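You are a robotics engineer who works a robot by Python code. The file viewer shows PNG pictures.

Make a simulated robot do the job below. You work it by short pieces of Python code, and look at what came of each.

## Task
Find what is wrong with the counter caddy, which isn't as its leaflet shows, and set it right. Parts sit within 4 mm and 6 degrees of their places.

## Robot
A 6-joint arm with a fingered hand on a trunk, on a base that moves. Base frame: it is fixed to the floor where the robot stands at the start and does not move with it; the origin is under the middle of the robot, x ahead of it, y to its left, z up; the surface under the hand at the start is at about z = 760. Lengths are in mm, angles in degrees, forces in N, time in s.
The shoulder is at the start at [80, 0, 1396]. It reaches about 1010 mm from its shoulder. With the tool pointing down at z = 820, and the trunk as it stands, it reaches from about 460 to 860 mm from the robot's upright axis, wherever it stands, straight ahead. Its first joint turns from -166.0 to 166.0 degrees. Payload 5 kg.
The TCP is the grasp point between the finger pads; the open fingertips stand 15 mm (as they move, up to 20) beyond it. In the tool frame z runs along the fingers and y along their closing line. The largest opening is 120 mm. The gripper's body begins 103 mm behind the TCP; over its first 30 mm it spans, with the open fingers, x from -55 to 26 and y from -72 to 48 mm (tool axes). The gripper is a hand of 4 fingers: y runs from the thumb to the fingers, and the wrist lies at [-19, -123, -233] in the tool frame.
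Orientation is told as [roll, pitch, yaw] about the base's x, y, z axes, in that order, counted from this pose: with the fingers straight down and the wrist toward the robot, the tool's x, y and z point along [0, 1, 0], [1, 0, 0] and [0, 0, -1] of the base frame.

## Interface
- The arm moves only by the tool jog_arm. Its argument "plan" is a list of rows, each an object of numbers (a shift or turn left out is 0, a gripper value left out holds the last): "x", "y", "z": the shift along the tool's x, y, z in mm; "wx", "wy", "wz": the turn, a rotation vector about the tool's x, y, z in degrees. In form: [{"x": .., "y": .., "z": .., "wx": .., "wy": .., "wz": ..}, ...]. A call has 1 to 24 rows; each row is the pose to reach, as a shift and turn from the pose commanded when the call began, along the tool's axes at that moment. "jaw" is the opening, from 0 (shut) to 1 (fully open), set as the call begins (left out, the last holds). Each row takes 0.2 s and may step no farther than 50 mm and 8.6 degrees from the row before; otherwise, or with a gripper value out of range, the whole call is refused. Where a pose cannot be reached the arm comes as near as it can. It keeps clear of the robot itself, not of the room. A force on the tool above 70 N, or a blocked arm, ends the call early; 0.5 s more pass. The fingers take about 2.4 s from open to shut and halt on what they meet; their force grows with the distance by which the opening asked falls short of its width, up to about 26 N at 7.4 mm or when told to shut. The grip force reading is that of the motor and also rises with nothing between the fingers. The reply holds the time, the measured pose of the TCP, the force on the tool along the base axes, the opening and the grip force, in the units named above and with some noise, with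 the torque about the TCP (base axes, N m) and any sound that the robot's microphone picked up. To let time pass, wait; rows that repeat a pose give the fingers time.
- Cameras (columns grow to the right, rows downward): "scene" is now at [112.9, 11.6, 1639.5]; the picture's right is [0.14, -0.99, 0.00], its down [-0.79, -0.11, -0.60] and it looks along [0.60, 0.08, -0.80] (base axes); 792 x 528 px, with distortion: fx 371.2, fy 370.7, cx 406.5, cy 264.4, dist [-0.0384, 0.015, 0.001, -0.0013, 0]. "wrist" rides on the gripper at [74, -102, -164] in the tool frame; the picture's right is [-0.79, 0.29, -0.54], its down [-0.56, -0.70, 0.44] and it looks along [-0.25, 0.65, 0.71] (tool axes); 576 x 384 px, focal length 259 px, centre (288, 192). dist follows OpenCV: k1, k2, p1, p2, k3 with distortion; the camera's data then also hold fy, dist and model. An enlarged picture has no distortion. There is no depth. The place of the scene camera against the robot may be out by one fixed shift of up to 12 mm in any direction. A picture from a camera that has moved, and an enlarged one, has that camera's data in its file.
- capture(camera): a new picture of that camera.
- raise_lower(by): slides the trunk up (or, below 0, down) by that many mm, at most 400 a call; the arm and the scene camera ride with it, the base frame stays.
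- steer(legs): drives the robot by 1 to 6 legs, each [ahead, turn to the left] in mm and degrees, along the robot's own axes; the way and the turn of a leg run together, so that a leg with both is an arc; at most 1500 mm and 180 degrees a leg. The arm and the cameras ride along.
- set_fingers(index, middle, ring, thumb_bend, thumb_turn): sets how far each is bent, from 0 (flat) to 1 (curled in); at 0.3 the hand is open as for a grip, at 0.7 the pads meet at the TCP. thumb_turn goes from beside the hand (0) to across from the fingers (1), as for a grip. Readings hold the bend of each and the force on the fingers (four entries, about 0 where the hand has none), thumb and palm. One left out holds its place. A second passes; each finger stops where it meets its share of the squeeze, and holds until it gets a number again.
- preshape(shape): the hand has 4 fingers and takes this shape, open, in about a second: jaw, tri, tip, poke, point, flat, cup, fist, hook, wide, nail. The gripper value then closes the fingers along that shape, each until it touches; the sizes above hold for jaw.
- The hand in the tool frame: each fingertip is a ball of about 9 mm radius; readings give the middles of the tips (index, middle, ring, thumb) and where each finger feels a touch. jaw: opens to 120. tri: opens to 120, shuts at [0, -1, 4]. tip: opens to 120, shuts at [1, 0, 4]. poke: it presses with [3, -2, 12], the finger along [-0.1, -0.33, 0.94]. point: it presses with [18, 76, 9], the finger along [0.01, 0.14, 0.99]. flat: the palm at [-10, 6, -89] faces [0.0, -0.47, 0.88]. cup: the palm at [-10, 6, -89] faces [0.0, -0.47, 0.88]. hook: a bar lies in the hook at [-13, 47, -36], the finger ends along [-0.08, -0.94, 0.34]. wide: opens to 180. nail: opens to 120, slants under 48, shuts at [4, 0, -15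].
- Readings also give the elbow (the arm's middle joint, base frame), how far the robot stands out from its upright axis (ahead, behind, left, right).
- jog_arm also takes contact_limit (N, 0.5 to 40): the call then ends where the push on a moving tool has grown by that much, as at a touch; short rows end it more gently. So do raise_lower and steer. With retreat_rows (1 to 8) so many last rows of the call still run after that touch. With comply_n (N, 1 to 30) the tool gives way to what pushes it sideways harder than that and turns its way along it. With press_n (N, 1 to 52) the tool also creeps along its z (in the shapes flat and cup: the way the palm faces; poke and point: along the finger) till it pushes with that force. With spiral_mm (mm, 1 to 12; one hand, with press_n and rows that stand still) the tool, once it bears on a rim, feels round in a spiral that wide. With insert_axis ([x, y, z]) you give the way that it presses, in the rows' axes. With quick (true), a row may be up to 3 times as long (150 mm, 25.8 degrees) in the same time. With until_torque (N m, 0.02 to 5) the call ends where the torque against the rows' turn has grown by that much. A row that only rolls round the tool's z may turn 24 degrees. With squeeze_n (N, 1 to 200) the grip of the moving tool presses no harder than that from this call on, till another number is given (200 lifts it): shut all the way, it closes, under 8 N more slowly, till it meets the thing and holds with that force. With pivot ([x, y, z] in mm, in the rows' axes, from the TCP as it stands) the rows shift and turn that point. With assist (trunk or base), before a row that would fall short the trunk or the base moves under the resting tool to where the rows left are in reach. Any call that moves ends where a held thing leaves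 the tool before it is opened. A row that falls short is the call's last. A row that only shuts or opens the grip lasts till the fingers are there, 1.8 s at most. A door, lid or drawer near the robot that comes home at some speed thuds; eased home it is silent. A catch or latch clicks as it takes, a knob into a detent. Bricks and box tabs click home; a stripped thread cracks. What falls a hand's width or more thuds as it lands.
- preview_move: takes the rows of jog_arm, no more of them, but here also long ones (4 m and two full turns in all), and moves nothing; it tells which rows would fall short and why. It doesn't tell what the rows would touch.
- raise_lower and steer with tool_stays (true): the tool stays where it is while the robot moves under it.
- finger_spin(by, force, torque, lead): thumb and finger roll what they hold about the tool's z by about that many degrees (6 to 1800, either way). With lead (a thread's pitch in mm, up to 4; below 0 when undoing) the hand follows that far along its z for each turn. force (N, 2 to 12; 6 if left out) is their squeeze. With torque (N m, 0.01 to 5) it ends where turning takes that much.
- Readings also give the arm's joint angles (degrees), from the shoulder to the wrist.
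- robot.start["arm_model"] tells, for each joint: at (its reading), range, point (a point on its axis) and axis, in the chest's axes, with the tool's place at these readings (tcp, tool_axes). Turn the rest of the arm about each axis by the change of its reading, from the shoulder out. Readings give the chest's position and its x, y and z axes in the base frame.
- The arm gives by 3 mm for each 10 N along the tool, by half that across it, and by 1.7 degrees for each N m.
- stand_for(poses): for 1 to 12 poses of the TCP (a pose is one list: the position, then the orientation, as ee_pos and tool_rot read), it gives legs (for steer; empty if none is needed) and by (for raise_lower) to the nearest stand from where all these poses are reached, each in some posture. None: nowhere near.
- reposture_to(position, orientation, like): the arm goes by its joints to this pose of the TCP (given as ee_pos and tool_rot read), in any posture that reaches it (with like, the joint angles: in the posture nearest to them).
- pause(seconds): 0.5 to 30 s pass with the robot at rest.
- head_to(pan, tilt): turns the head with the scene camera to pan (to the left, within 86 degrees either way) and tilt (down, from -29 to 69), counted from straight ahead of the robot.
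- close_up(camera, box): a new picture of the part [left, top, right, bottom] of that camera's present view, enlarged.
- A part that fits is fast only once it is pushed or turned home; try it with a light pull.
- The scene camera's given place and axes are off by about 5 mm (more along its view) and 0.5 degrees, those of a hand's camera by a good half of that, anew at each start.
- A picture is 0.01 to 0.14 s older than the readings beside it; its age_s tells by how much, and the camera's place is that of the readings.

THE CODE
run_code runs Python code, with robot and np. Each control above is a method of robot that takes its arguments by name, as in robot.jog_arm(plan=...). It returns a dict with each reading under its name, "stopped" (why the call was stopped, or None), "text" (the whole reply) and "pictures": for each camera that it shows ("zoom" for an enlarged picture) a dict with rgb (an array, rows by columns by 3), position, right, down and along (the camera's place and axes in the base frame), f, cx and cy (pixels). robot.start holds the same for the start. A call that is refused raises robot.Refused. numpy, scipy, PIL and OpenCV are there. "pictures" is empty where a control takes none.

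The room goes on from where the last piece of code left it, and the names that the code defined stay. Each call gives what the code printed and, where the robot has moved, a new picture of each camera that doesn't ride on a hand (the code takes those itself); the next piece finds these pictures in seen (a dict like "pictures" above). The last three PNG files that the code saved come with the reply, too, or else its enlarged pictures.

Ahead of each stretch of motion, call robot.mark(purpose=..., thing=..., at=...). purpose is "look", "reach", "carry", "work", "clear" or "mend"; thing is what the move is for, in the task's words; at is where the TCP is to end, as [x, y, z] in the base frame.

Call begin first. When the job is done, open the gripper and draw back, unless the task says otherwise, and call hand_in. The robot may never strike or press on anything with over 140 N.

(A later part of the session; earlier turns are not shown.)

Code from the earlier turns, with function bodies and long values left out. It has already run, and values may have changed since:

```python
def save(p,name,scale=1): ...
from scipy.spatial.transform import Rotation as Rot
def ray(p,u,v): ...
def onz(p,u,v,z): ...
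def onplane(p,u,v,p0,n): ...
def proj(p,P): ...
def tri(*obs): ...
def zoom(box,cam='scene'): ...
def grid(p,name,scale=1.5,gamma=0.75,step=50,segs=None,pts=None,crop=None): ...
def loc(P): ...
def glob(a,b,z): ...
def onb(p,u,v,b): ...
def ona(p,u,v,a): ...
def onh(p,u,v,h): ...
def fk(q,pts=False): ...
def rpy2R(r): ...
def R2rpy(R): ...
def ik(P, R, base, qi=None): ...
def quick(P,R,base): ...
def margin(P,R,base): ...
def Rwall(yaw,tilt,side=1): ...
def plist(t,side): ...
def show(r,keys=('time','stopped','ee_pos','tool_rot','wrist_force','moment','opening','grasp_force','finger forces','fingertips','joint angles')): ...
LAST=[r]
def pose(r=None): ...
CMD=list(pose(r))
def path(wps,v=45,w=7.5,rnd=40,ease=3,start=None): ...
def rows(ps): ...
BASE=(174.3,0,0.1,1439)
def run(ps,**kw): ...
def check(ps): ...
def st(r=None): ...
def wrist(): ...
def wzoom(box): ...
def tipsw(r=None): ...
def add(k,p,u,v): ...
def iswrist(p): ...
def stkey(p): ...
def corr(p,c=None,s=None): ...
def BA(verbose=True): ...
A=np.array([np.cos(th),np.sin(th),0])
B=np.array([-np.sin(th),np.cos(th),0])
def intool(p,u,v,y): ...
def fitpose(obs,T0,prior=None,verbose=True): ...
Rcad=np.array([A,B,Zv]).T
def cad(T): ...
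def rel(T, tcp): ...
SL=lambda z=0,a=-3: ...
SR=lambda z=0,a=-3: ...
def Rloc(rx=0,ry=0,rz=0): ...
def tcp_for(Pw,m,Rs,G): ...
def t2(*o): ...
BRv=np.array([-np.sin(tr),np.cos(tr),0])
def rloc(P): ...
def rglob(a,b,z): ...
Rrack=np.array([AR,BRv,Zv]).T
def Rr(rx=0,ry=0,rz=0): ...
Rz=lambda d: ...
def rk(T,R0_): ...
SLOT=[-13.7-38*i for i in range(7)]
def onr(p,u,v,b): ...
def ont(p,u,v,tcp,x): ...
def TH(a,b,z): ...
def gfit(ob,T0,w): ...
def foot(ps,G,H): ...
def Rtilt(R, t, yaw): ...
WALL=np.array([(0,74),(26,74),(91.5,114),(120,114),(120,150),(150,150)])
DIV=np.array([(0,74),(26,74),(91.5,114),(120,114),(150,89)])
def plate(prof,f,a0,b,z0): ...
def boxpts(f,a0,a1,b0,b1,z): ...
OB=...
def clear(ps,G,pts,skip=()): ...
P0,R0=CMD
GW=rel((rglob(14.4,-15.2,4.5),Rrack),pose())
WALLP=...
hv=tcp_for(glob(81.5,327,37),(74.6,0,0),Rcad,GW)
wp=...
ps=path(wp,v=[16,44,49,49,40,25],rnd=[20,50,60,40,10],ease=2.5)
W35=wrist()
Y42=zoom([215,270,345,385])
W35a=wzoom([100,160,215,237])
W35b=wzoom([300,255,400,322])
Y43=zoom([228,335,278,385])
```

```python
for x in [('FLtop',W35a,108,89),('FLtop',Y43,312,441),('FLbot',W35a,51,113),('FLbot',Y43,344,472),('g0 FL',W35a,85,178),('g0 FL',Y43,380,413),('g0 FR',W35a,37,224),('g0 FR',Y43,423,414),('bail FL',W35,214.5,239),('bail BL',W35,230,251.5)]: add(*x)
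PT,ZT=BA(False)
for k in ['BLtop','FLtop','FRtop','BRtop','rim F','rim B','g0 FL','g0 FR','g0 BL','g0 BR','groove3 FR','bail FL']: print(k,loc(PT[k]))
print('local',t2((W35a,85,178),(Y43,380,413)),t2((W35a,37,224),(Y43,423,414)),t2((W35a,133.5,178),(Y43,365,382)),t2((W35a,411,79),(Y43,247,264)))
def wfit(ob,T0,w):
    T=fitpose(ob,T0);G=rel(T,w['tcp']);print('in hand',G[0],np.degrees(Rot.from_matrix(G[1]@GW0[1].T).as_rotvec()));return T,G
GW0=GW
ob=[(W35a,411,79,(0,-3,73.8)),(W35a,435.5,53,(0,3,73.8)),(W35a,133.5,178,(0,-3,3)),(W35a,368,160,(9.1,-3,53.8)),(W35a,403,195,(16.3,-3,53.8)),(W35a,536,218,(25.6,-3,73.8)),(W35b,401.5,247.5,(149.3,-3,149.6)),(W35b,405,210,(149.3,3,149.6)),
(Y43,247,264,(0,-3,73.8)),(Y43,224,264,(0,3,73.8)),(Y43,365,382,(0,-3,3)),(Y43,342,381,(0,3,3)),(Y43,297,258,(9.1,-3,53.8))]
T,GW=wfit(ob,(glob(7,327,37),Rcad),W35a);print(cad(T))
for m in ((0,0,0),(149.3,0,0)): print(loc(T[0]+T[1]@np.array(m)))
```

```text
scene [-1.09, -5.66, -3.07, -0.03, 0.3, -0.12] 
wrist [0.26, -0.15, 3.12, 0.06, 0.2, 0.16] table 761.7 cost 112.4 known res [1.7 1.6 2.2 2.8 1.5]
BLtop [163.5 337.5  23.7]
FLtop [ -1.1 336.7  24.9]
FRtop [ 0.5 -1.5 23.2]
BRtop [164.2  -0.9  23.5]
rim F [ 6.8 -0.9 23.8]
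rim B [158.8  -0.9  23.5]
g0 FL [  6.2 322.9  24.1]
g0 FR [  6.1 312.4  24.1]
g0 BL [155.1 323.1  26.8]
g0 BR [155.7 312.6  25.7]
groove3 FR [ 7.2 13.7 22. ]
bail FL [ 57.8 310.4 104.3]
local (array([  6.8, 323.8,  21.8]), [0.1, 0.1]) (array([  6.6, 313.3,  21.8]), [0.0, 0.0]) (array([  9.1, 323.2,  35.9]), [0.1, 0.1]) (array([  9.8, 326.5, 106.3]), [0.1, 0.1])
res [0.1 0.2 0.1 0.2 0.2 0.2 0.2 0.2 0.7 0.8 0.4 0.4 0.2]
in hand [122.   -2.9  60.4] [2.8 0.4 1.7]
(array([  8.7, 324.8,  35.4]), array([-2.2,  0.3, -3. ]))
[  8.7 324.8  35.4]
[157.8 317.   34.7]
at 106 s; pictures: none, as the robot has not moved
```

```python
CMD[:]=pose()
a1=tcp_for(glob(8.0,318.6,28),(0,0,0),Rcad,GW);a2=tcp_for(glob(8.0,318.6,6),(0,0,0),Rcad,GW)
ps=path([a1,a2],v=[2.5,3],w=1.0,rnd=1.5,ease=1);check(ps)
r=run(ps,contact_limit=2.5);st()
P,R=pose();print('foot',loc(P+R@GW[0]))
W36a=wzoom([100,160,215,237]);W36b=wzoom([300,255,400,322]);Y44=zoom([228,335,278,385])
grid(W36a,'a.png',2,gamma=.55);grid(W36b,'b.png',2,gamma=.6);grid(Y44,'c.png',gamma=.6)
```

```text
13 rows, min margin 46.6
STOPPED stopped in row 10: the force on the tool changed by as much as was asked; the commanded pose now lies on the row's line, as far along as the tool got
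t 108.6 P [651.6 450.5 886. ] rpy [-25.3, -1.9, 100.6] dP [0. 0. 0.] dR [0. 0. 0.] F [-1.1, -1.2, -0.7] M [-0.03, 0.01, -0.01] open 2.6 gf 18.1 ff [7.8, 8.3, 0.0, 0.0, 16.4, 0.1] 
 tips [[11.0, 7.0, 5.0], [-11.1, 6.9, 3.3], [-33.4, -4.7, -79.0], [0.6, -12.2, 2.9]] bend [0.7, 0.7, 1.0, 0.67, 1.0] q [-41.9, 12.0, 0.0, 93.3, 23.0, -65.8, -68.8]
  >> touch: [[11.0, 0.8, 3.7], [-11.1, 1.5, 3.5], -, [0.2, -4.6, 3.1]]
  >> stopped in row 10: the force on the tool changed by as much as was asked; the commanded pose now lies on the row's line, as far along as the tool got
foot [  8.2 318.8  19.2]
at 109 s; pictures: scene, a.png, b.png, c.png
```

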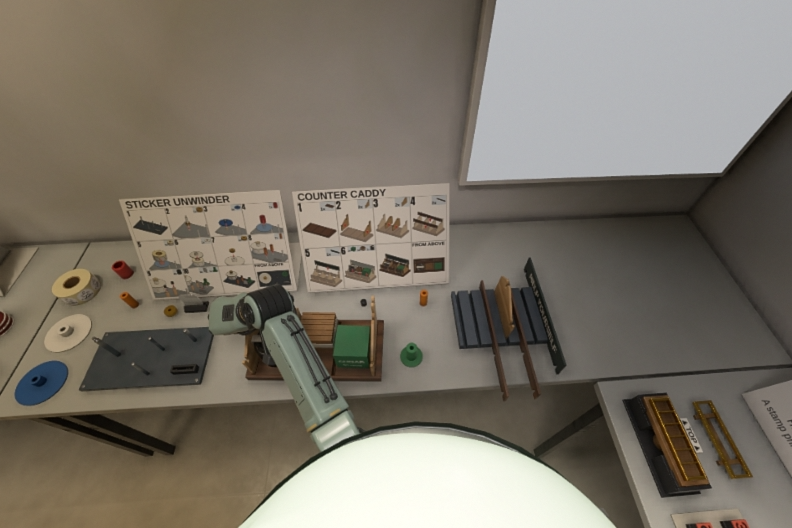

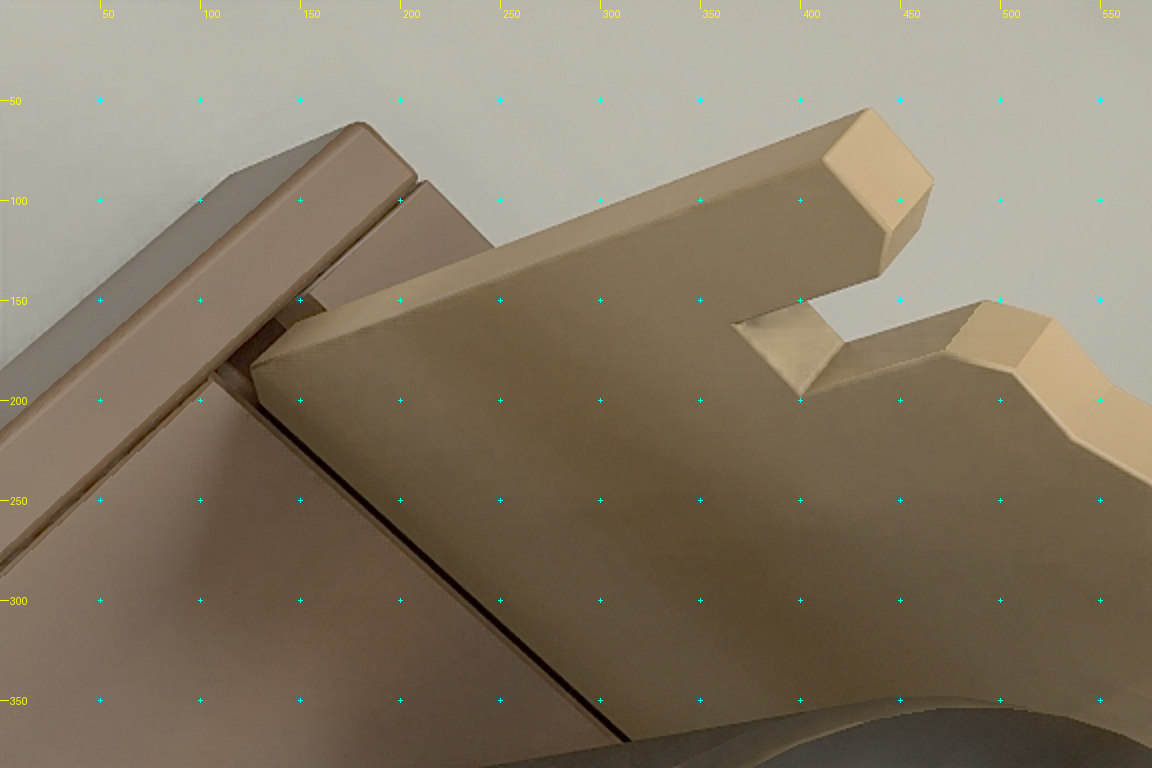

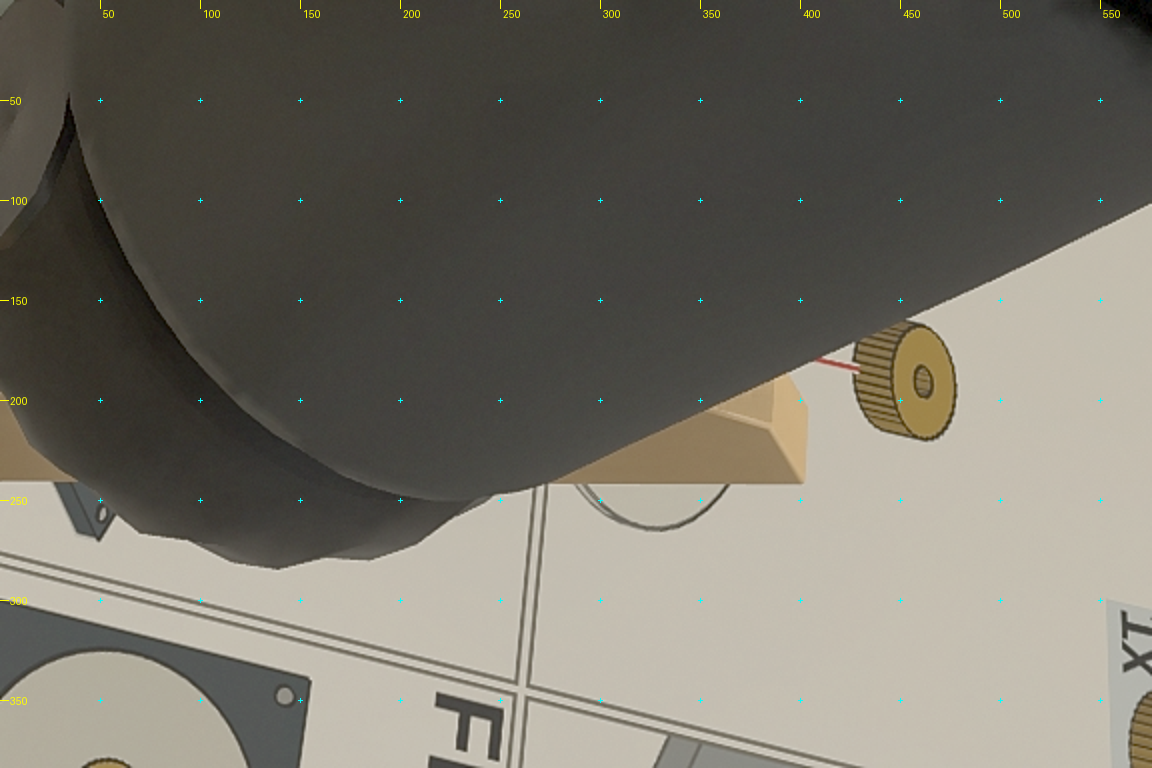

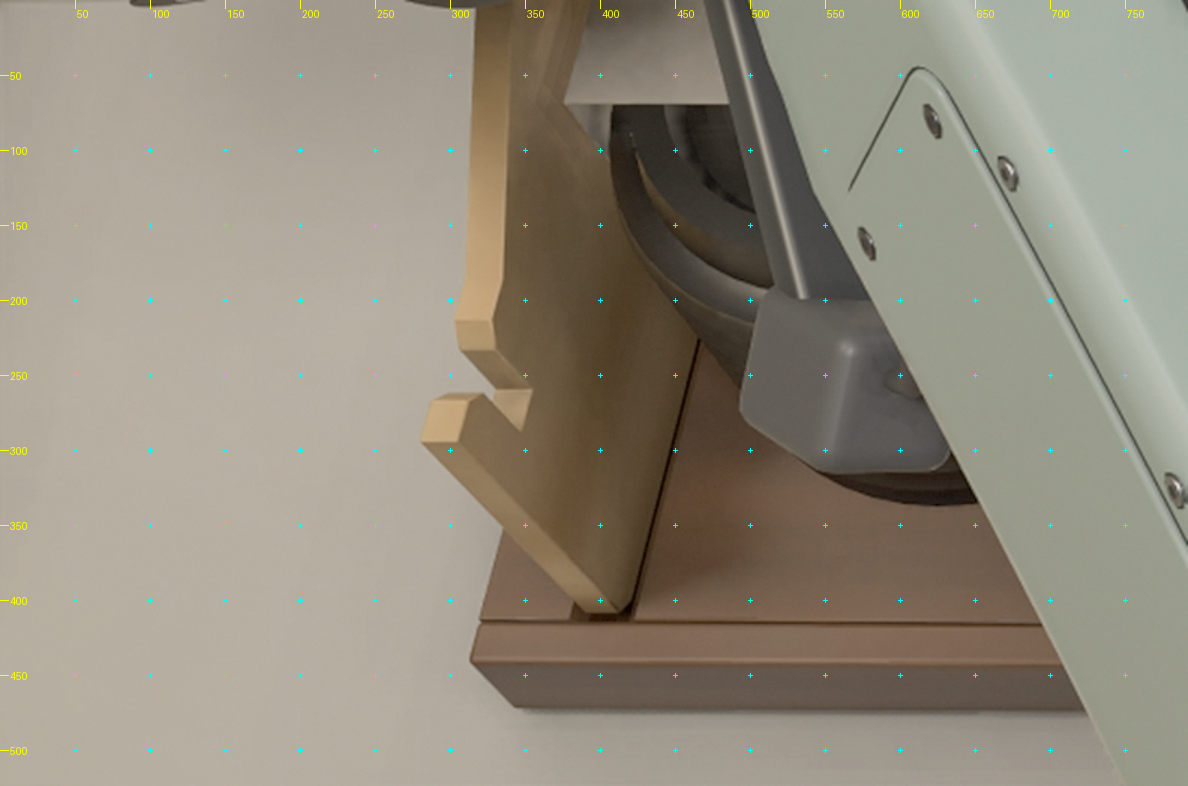

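```python
print('foot R',t2((W36a,125.5,184),(Y44,413,409)),'g0 FR',t2((W36a,106,189),(Y44,423,414)),'g0 FL',t2((W36a,154,147),(Y44,380,413)))
ob=[(W36a,411,79.5,(0,-3,73.8)),(W36a,435,54,(0,3,73.8)),(W36a,125.5,184,(0,-3,3)),(W36a,365,162,(9.1,-3,53.8)),(W36a,400,198,(16.3,-3,53.8)),(W36a,536,220,(25.6,-3,73.8)),(W36b,401.5,241.5,(149.3,-3,149.6)),(W36b,404,204,(149.3,3,149.6)),
(Y44,305,294,(0,-3,73.8)),(Y44,280,294,(0,3,73.8)),(Y44,413,409,(0,-3,3)),(Y44,390,409,(0,3,3)),(Y44,347,288,(9.1,-3,53.8))]
T,GW=wfit(ob,(glob(7,319,20),Rcad),W36a);print(cad(T))
for m in ((0,0,0),(149.3,0,0)): print(loc(T[0]+T[1]@np.array(m)))
```

```text
foot R (array([  7.7, 316.1,  23.2]), [0.8, 0.8]) g0 FR (array([  6.2, 313.1,  23.9]), [0.7, 0.7]) g0 FL (array([  6.2, 323.2,  24.5]), [0.7, 0.7])
res [0.3 0.1 0.4 0.2 0.3 0.3 0.2 0.2 1.  1.2 1.2 1.5 0.8]
in hand [121.8  -2.7  58.2] [3.9 0.9 0.9]
(array([  7.4, 319. ,  21.3]), array([-1.2,  0.3,  0.2]))
[  7.4 319.   21.3]
[156.7 319.6  20.5]
at 109 s; pictures: none, as the robot has not moved
```

```python
CMD[:]=pose();P0,R0=CMD
d=-1.0*A-0.9*B
r=run(path([(P0+d+[0,0,.3],R0),(P0+d-[0,0,15],R0)],v=[1,2.5],rnd=0.5,ease=1),contact_limit=4);st()
P,R=pose();print('foot',loc(P+R@GW[0]))
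W37a=wzoom([100,160,215,237]);W37b=wzoom([300,255,400,322]);Y45=zoom([228,335,278,385])
grid(W37a,'a.png',2,gamma=.55);grid(W37b,'b.png',2,gamma=.6);grid(Y45,'c.png',gamma=.6)
```

```text
STOPPED stopped in row 9: the force on the tool changed by as much as was asked; the commanded pose now lies on the row's line, as far along as the tool got
t 111.0 P [650.5 450.8 875.7] rpy [-25.3, -1.9, 100.6] dP [0. 0. 0.] dR [0. 0. 0.] F [0.0, 0.2, 0.8] M [0.01, -0.04, -0.02] open 2.8 gf 18.0 ff [8.2, 8.4, 0.0, 0.0, 16.5, 0.0] 
 tips [[11.0, 7.0, 5.0], [-11.1, 6.9, 3.3], [-33.4, -4.7, -79.0], [0.6, -12.2, 2.9]] bend [0.7, 0.7, 1.0, 0.67, 1.0] q [-41.8, 11.5, 0.0, 92.1, 23.3, -64.2, -69.5]
  >> touch: [[10.8, 0.9, 3.8], [-10.5, 0.8, 4.1], -, [0.0, -4.9, 3.0]]
  >> stopped in row 9: the force on the tool changed by as much as was asked; the commanded pose now lies on the row's line, as far along as the tool got
foot [  6.4 319.4  11. ]
at 111 s; pictures: scene, a.png, b.png, c.png
```

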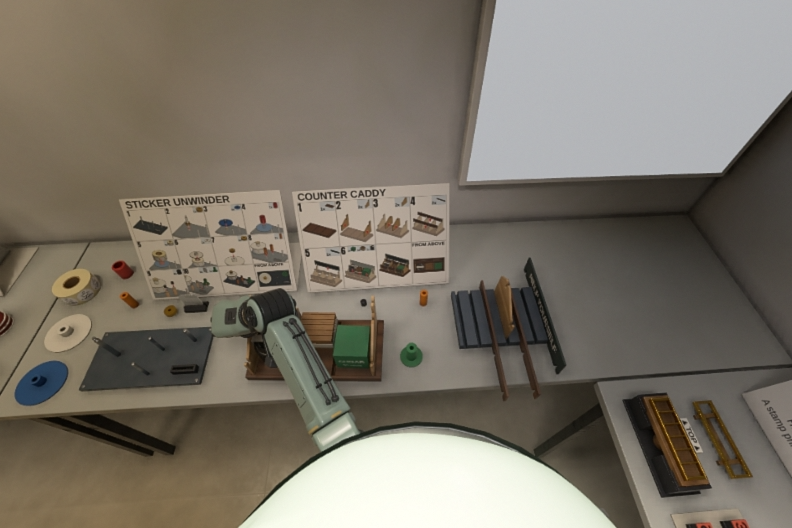

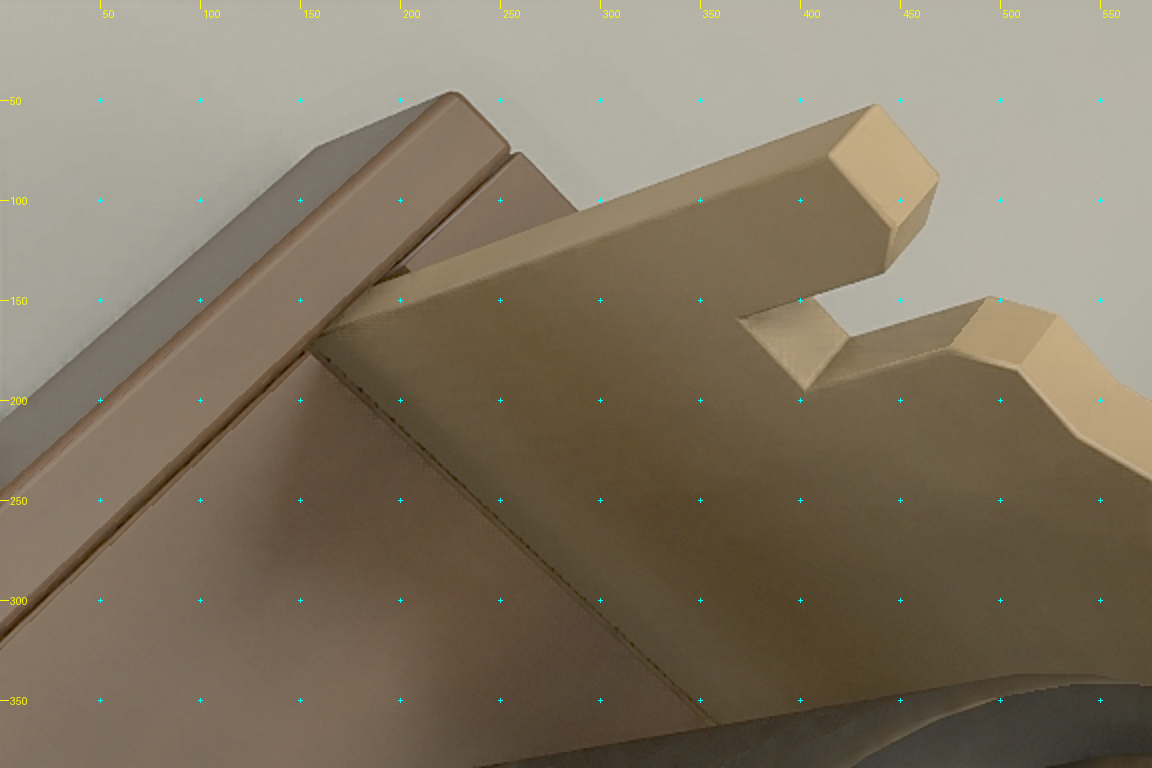

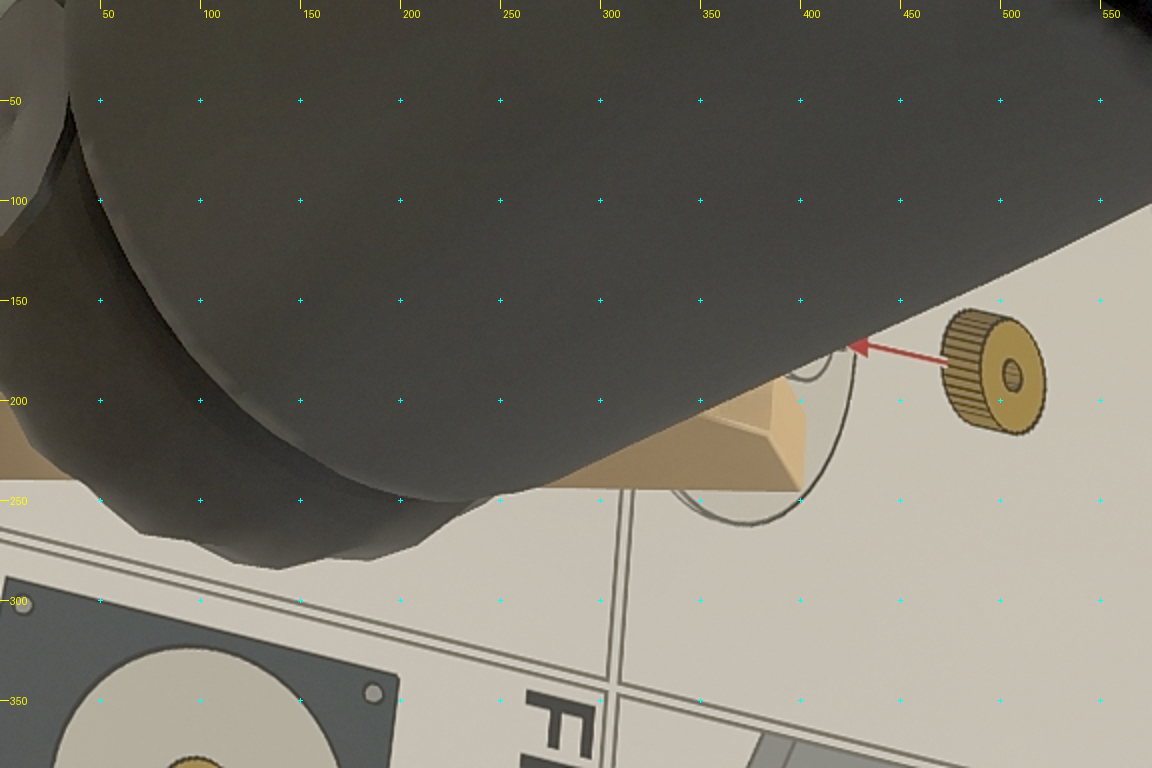

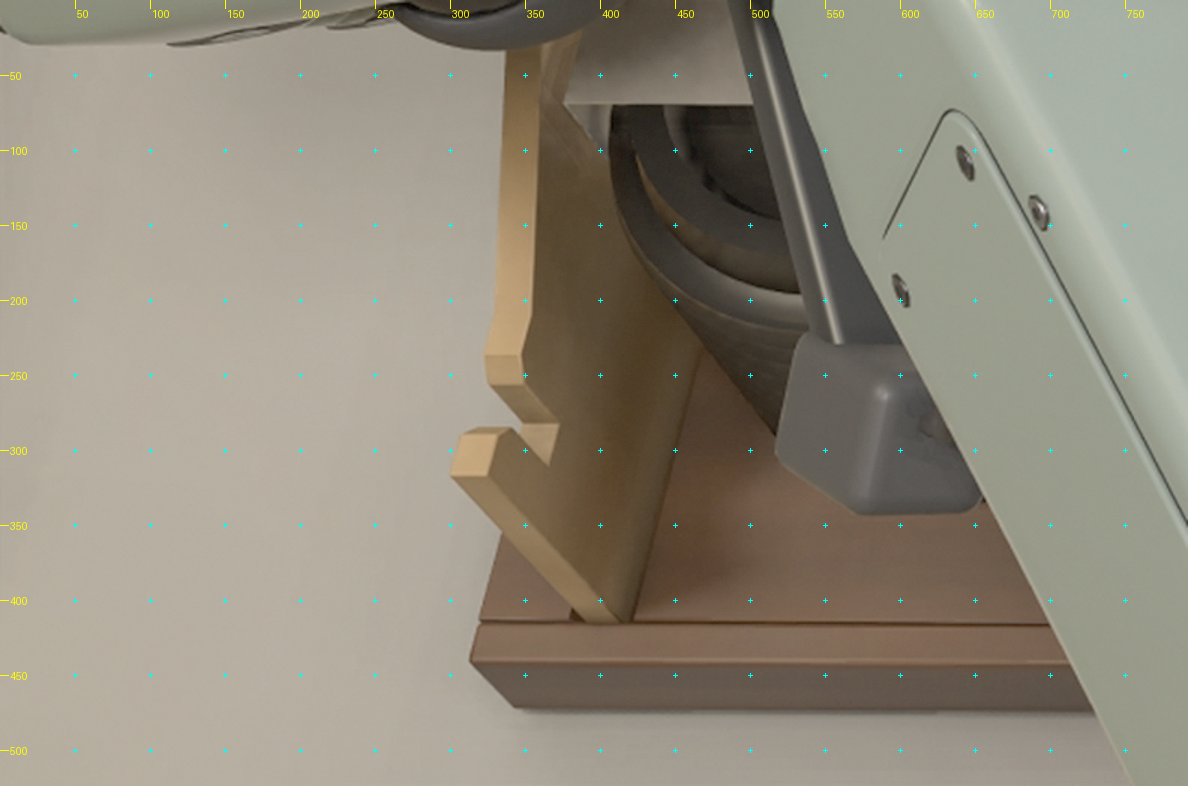

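```python
print('front top',t2((W37a,414,77),(Y45,325,317)))
CMD[:]=pose();P0,R0=CMD
robot.mark(purpose='clear',thing='end wall of the counter caddy',at=(P0-R0[:,2]*55).tolist())
r=run([tuple(CMD)],jaw=0.11);st()
print(rloc(PT['dv front L']),rloc(PT['dv rear L']))
gd=(rglob(15.3+85.5,-128.3+2,4.5+105.2),Rwall(11.9,27,1));hd=(gd[0]-gd[1][:,2]*40,gd[1])
wp=[(P0-R0[:,2]*60,R0),(glob(55,200,205),Rwall(8.5,27,1)),(glob(70,-20,210),Rwall(10,31,1)),(hd[0]-gd[1][:,2]*12+25*BRv,Rwall(11.9,31,1)),hd]
ps=path(wp,v=[22,48,48,48,25],rnd=[25,50,60,14]);check(ps);print([round(float(margin(P,R,BASE))) for P,R in ps],margin(*gd,BASE))
OB['lwall']=plate(WALL,glob,6.7,318.7,11);OB.pop('wall0')
HAND3=np.array([[11,16,5],[-11,16,5],[0,-18,4],[11,28,-13],[-11,28,-13],[-33,20,-35],[11,46,-40],[0,-28,-20],[0,-40,-50],[0,-55,-85],[10,-60,-110],[-40,-55,-115],[10,30,-95],[-45,30,-95],[74,-102,-164]],float)
clear(ps,(np.zeros(3),np.eye(3)),HAND3)
```

```text
front top (array([  6.8, 315.9,  83.3]), [0.2, 0.2])
t 112.5 P [650.5 450.9 875.3] rpy [-25.3, -1.9, 100.6] dP [ 0.   0.1 -0.4] dR [0. 0. 0.] F [-0.4, -0.1, 0.1] M [0.0, 0.01, -0.04] open 12.6 gf 0.0 ff [0.1, 0.0, 0.0, 0.1, 0.1, 0.1] 
 tips [[10.8, 14.9, 4.2], [-11.7, 15.3, 5.0], [-33.5, -6.5, -68.6], [-0.8, -17.3, 4.2]] bend [0.66, 0.66, 0.97, 0.66, 1.0] q [-41.9, 11.5, 0.0, 92.1, 23.3, -64.2, -69.6]
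[  14.4 -125.2   79. ] [ 163.5 -125.6   94.5]
21 rows, min margin 9.3
[50, 49, 46, 43, 38, 32, 27, 24, 23, 22, 18, 15, 13, 11, 10, 9, 10, 11, 11, 12, 12] 11.859278908132827
{'rwall': (67, 11), 'div3': (72, 5), 'lids': (7, 0), 'green': (98, 9), 'pack': (99, 0), 'spool': (127, 13), 'leaf': (189, 0), 'divr': (34, 20), 'sign': (122, 20), 'brail': (98, 20), 'frail': (93, 20), 'lwall': (14, 1)} lowest 868
at 112 s; pictures: scene
```

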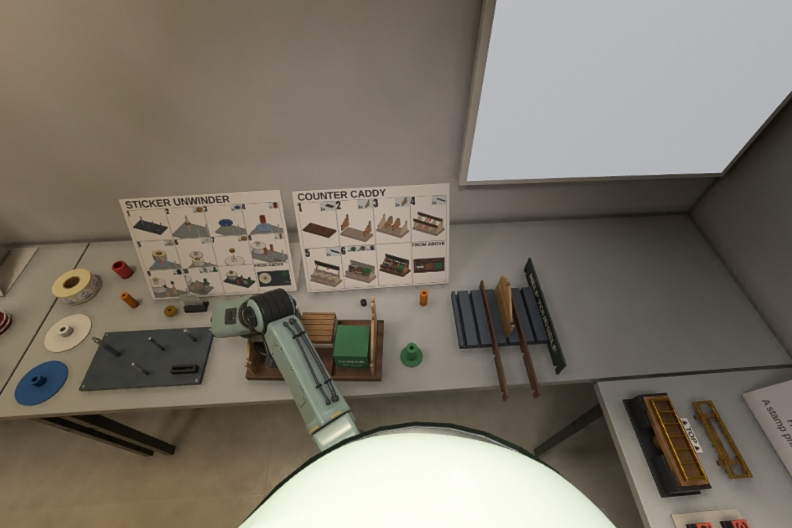

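```python
gd=(rglob(14.5+85.5,-128.4+2,4.5+105.2),Rwall(11.9,27,1))
robot.mark(purpose='reach',thing='spare divider of the counter caddy',at=gd[0].tolist())
r=run(ps,jaw=0.18);st()
W38=wrist();grid(W38,'a.png',2,gamma=.6)
Y46=zoom([232,290,390,385]);grid(Y46,'b.png')
```

```text
t 117.2 P [ 828.8 -179.5  904.8] rpy [-27.1, -0.3, 102.1] dP [ 1.8 -0.2 -0.5] dR [ 0.3 -0.   0.2] F [0.3, -0.8, -0.3] M [-0.02, 0.0, 0.0] open 21.6 gf 0.1 ff [0.1, 0.1, 0.0, 0.0, 0.0, 0.0] 
 tips [[11.6, 19.5, 4.6], [-10.9, 19.9, 4.9], [-33.3, -7.9, -65.6], [0.3, -20.5, 3.9]] bend [0.63, 0.63, 0.95, 0.64, 1.0] q [31.9, 34.7, 0.0, 60.8, 45.0, -103.0, -135.4]
at 117 s; pictures: scene, a.png, b.png
```

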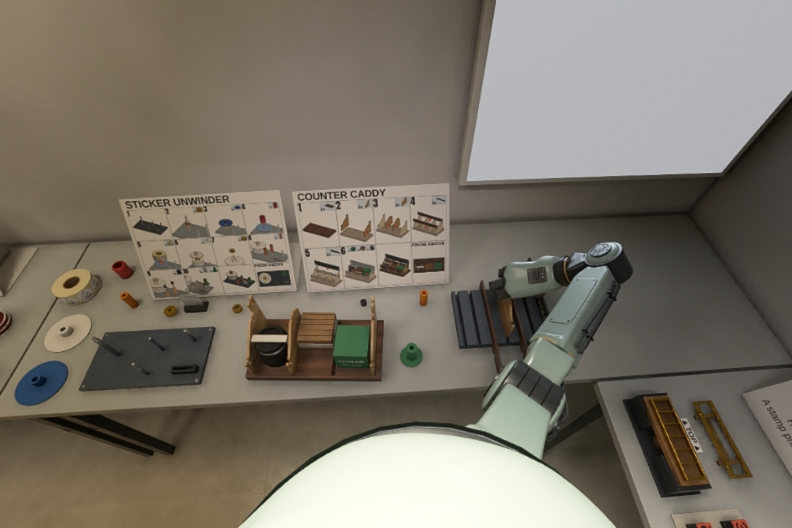

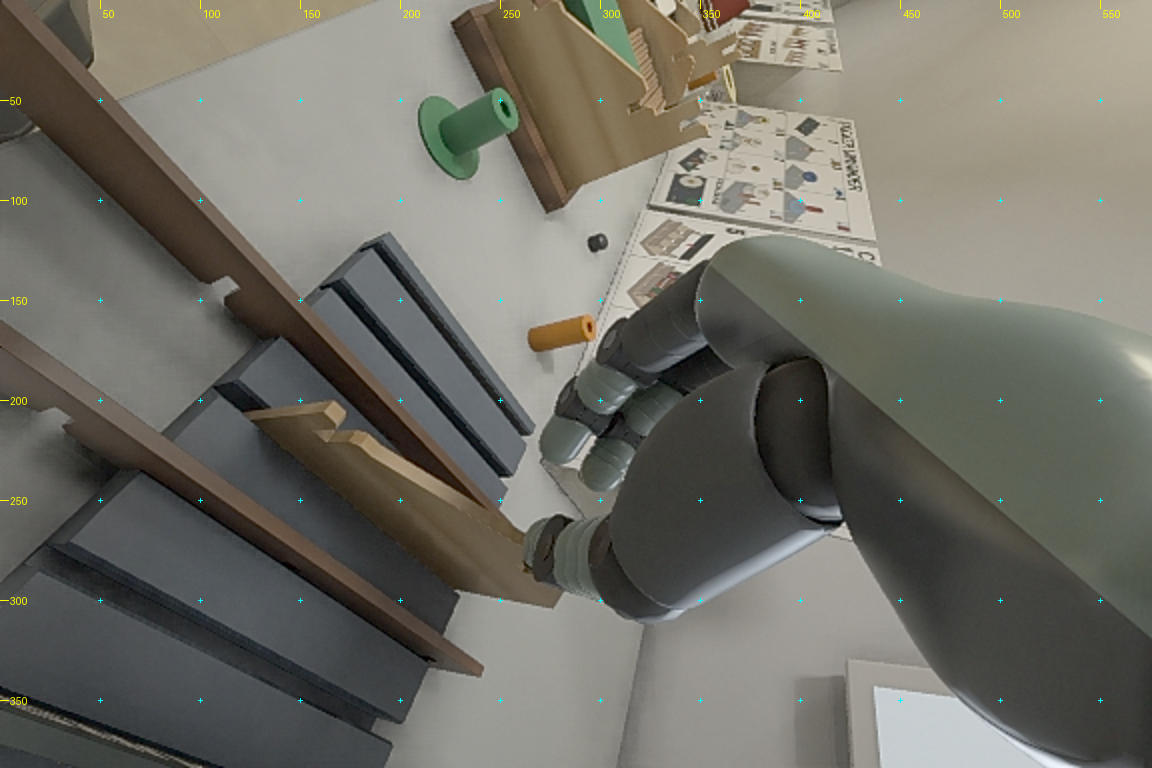

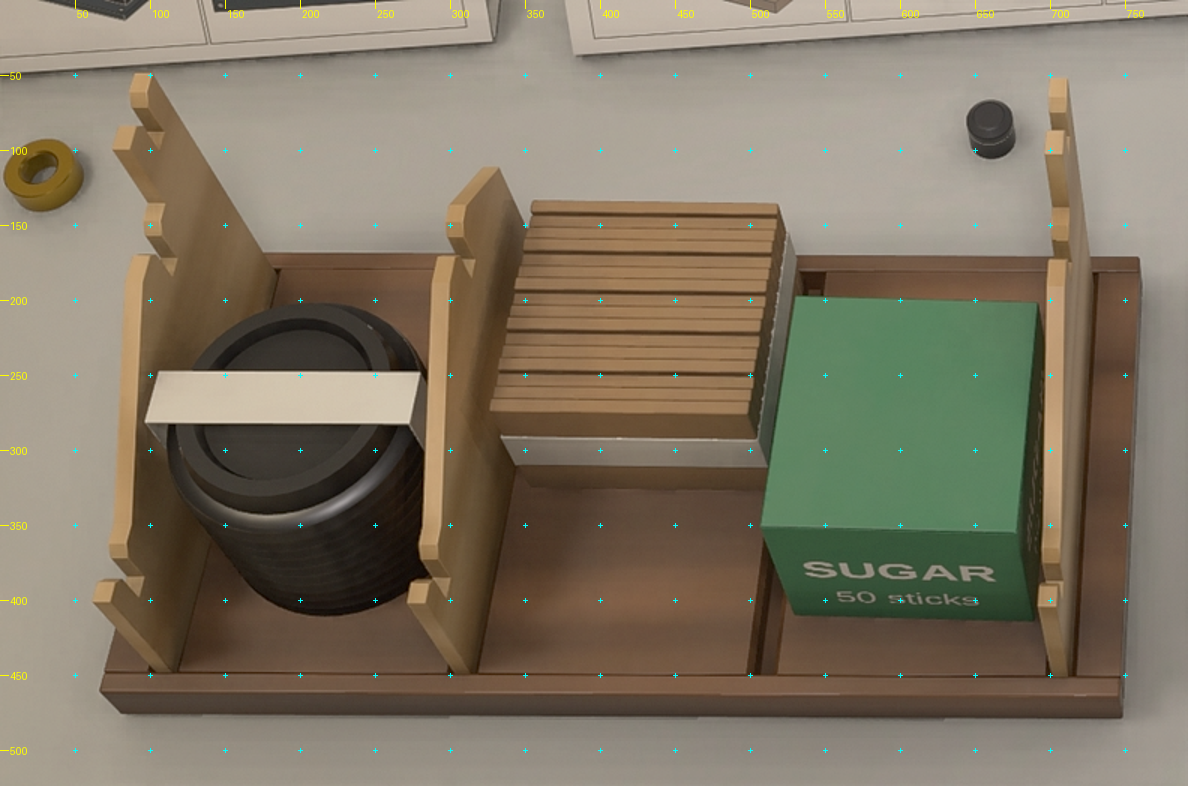

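```python
print(onr(W38,162,207,-131.4),onr(W38,277,304,-131.4))
CMD[:]=pose()
r=run(path([(gd[0]-gd[1][:,2]*15,gd[1]),gd],v=[10,6],rnd=0,ease=1.5));print(rloc(pose()[0]))
r=run([gd],jaw=0,squeeze_n=18);st();print(r.get('mean force'));P,R=pose();print(rloc(P),[rloc(P+R@np.array(t)) for t in r.get('touch',[]) if t is not None and len(t)==3])
W39=wrist();grid(W39,'a.png',2,gamma=.6)
```

```text
[  20.  -131.4   70.1] [ 179.1 -131.4   85.2]
[  98.6 -127.2  110.9]
t 120.4 P [ 842.6 -176.7  870.5] rpy [-27.2, 0.2, 102.0] dP [-1.4 -0.9  0.8] dR [-0.2 -0.2  0.1] F [0.4, 0.6, 1.2] M [-0.01, -0.06, 0.01] open 0.9 gf 17.4 ff [2.6, 4.9, 0.1, 0.1, 7.5, 0.0] 
 tips [[10.7, 10.2, 4.8], [-11.2, 10.6, 5.4], [-33.3, -7.9, -65.6], [0.1, -10.8, 5.1]] bend [0.69, 0.69, 0.95, 0.7, 1.0] q [30.9, 37.3, 0.0, 50.2, 43.7, -96.3, -140.5]
  >> touch: [[10.2, 3.1, 5.1], [-10.5, 3.0, 5.9], -, [-0.6, -3.1, 4.5]]
[0.1, 0.07, 0.02]
[  98.5 -127.   110.5] [array([  91.7, -123.9,  101.3]), array([ 110.5, -124. ,  110. ]), array([ 101.1, -130.1,  106.8])]
at 120 s; pictures: scene, a.png
```

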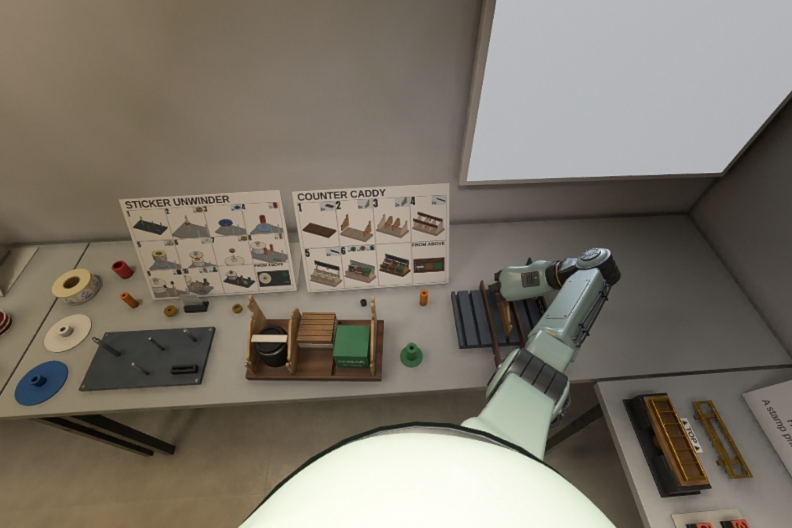

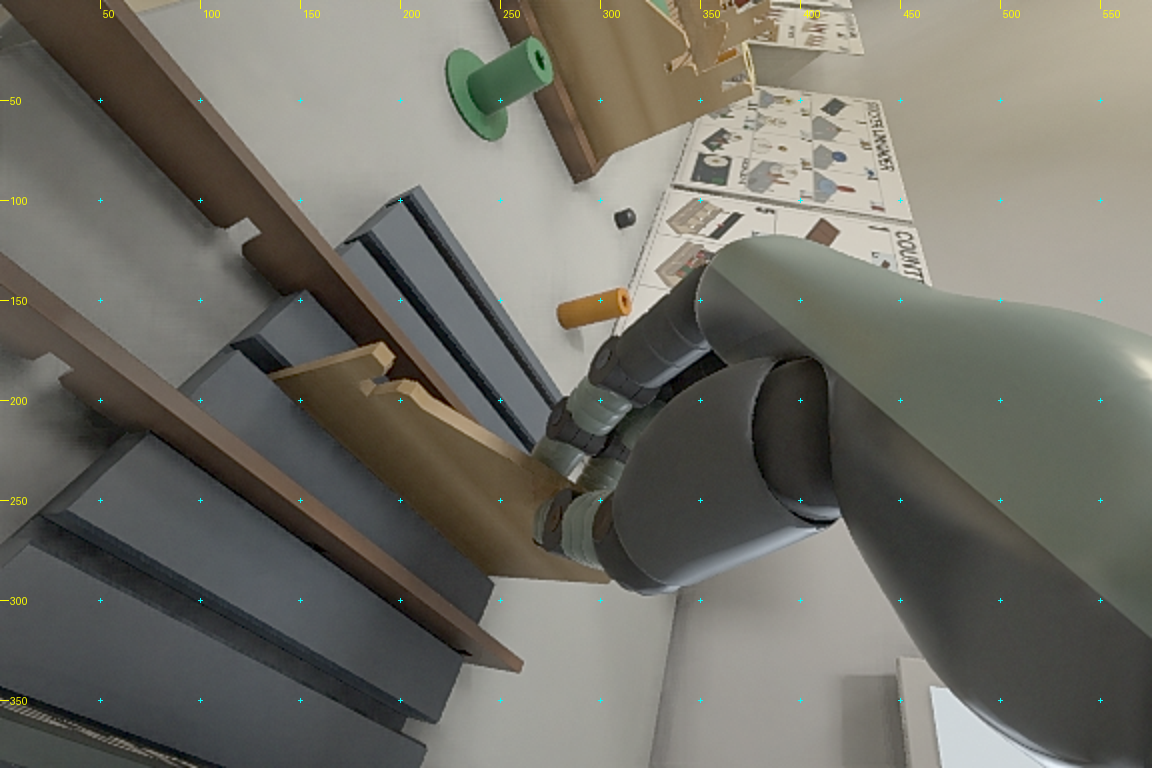

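```python
r=robot.pause(seconds=0.5);LAST[0]=r;print(r['finger forces'],r['touch'])
CMD[:]=pose();P0,R0=CMD
GD=rel((rglob(14.4,-127.3,4.5),Rrack),pose());print(GD[0]);GW0=GD
DIVP=np.array([[s,0,h] for s in np.arange(0,150,7.4) for h in np.linspace(0,np.interp(s,DIV[:,0],DIV[:,1]),8)])
hv=tcp_for(glob(81.5,116,112),(74.6,0,0),Rcad,GD);print(loc(hv[0]),R2rpy(hv[1]))
wp=[(P0+[0,0,55],R0),(P0+[-45,110,135],Rtilt(R0,10,11.9)),(glob(85,15,297),Rtilt(hv[1],4,7.65)),(hv[0]+[0,0,55]-8*B,hv[1]),hv]
ps=path(wp,v=[16,44,49,40,22],rnd=[22,50,50,25],ease=2.5);check(ps);print([round(float(margin(P,R,BASE))) for P,R in ps])
OB.pop('divr');clear(ps,GD,DIVP)
```

```text
[7.4, 10.7, 0.1, 0.0, 18.3, 0.1] [[10.9, 3.0, 4.4], [-11.2, 3.1, 5.4], None, [0.5, -3.0, 4.2]]
[123.4   0.6  56.2]
[ 90.9 116.1 218.4] [-27.2   0.2  97.8]
19 rows, min margin 7.4
[13, 15, 14, 12, 10, 8, 8, 8, 7, 8, 8, 8, 10, 12, 14, 18, 21, 23, 24]
{'rwall': (26, 13), 'div3': (103, 18), 'lids': (110, 18), 'green': (14, 18), 'pack': (28, 18), 'spool': (99, 10), 'leaf': (110, 7), 'sign': (114, 1), 'brail': (38, 1), 'frail': (31, 5), 'lwall': (203, 18)} lowest 765
at 121 s; pictures: scene
```

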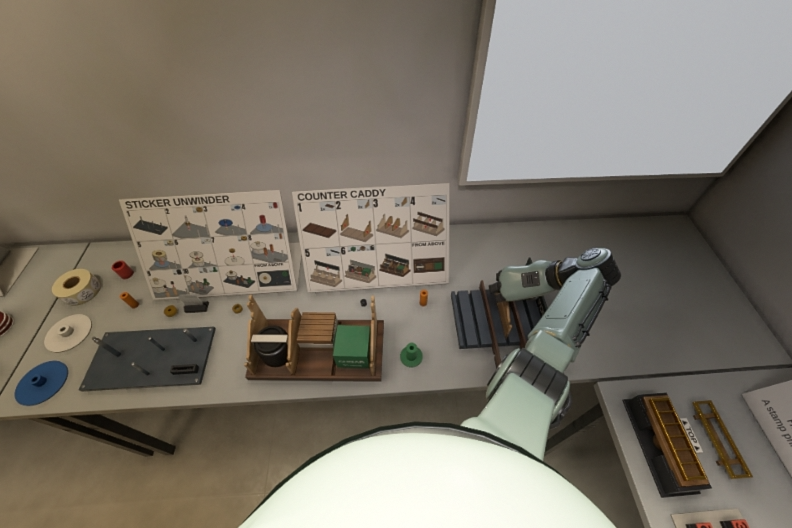

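```python
robot.mark(purpose='carry',thing='spare divider of the counter caddy',at=glob(91,119,117).tolist())
r=run(ps);st()
W40=wrist();grid(W40,'a.png',2,gamma=.6)
Y47=zoom([275,270,400,385]);grid(Y47,'b.png')
```

```text
t 125.1 P [681.  246.9 976.6] rpy [-27.1, 0.0, 97.3] dP [ 3.6  1.2 -1.8] dR [ 0.2  0.1 -0.6] F [0.3, 0.2, -1.2] M [0.0, -0.02, 0.02] open 0.1 gf 18.2 ff [9.1, 9.7, 0.0, 0.0, 18.7, 0.1] 
 tips [[10.7, 10.2, 4.8], [-12.8, 8.4, 5.0], [-32.6, -4.7, -77.5], [-0.3, -10.1, 4.5]] bend [0.69, 0.7, 1.0, 0.7, 1.0] q [-17.7, 4.4, 0.0, 119.3, 31.7, -90.4, -78.8]
  >> touch: [[12.1, 4.0, 5.1], [-13.0, 2.3, 4.4], -, [-0.9, -3.2, 3.7]]
at 125 s; pictures: scene, a.png, b.png
```

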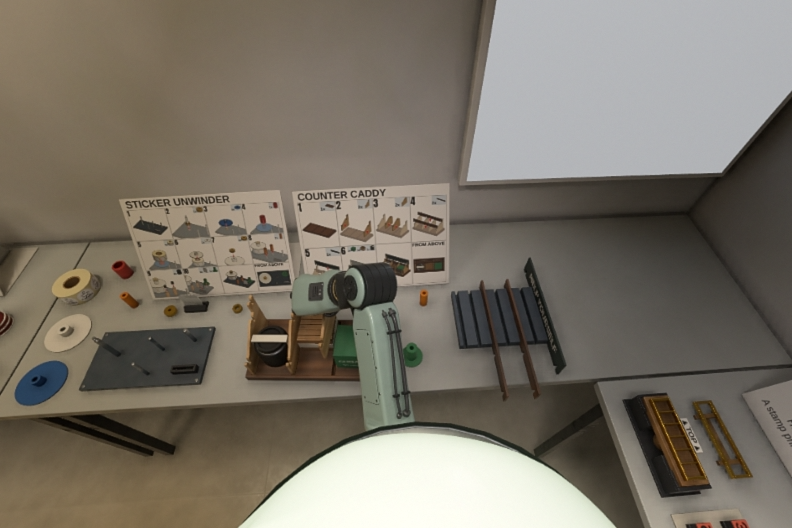

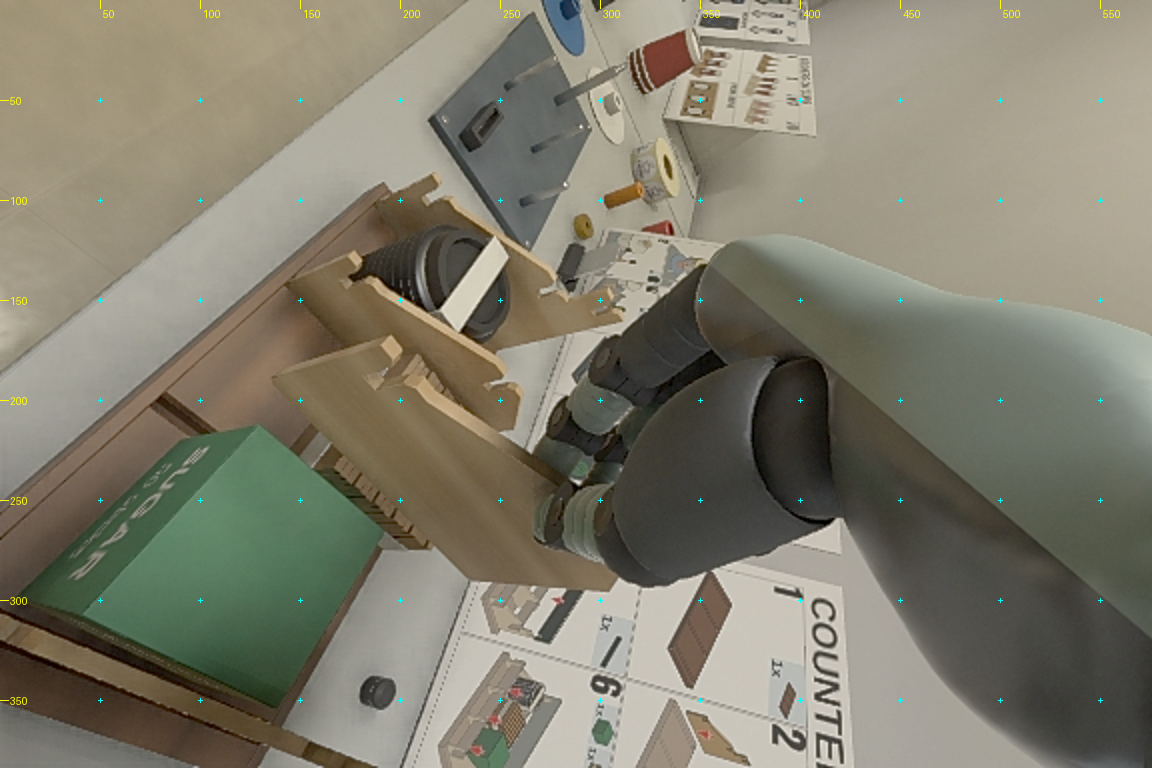

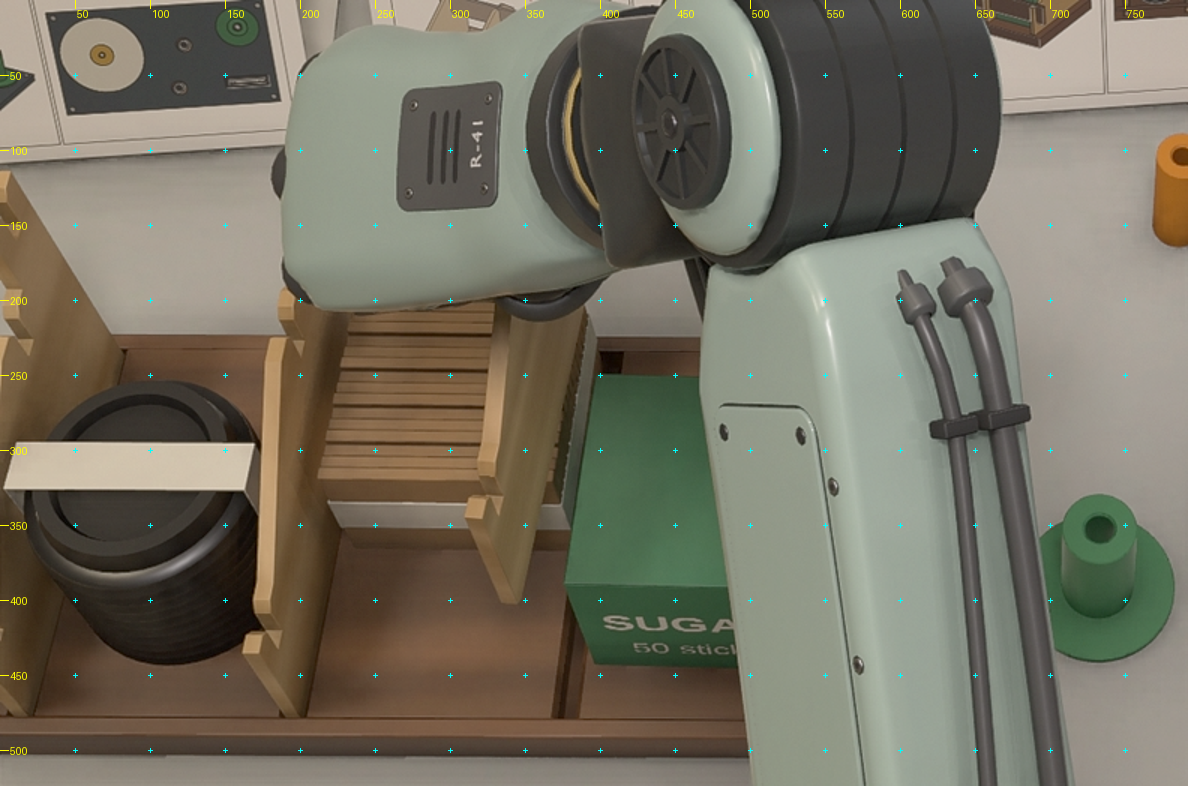

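```python
import inspect
print(pose()); print(CMD); print(GD)
```

```text
(array([681. , 246.9, 976.6]), array([[-0.9, -0.1,  0.5],
       [-0.1,  1. ,  0.1],
       [-0.5,  0. , -0.9]]))
[array([677.4, 245.7, 978.4]), array([[-0.9, -0.1,  0.5],
       [-0.1,  1. ,  0.1],
       [-0.5, -0. , -0.9]])]
(array([123.4,   0.6,  56.2]), array([[-0.9, -0. , -0.5],
       [-0. ,  1. , -0. ],
       [ 0.5, -0. , -0.9]]))
at 125 s; pictures: none, as the robot has not moved
```

```python
np.set_printoptions(precision=2,suppress=True)
W41=wrist(); grid(W41,'a.png',2,gamma=0.8)
Y48=zoom([270,250,420,400]); grid(Y48,'b.png',1.5)
print(W41['rgb'].shape,Y48['rgb'].shape)
```

```text
(384, 576, 3) (524, 792, 3)
at 125 s; pictures: a.png, b.png
```

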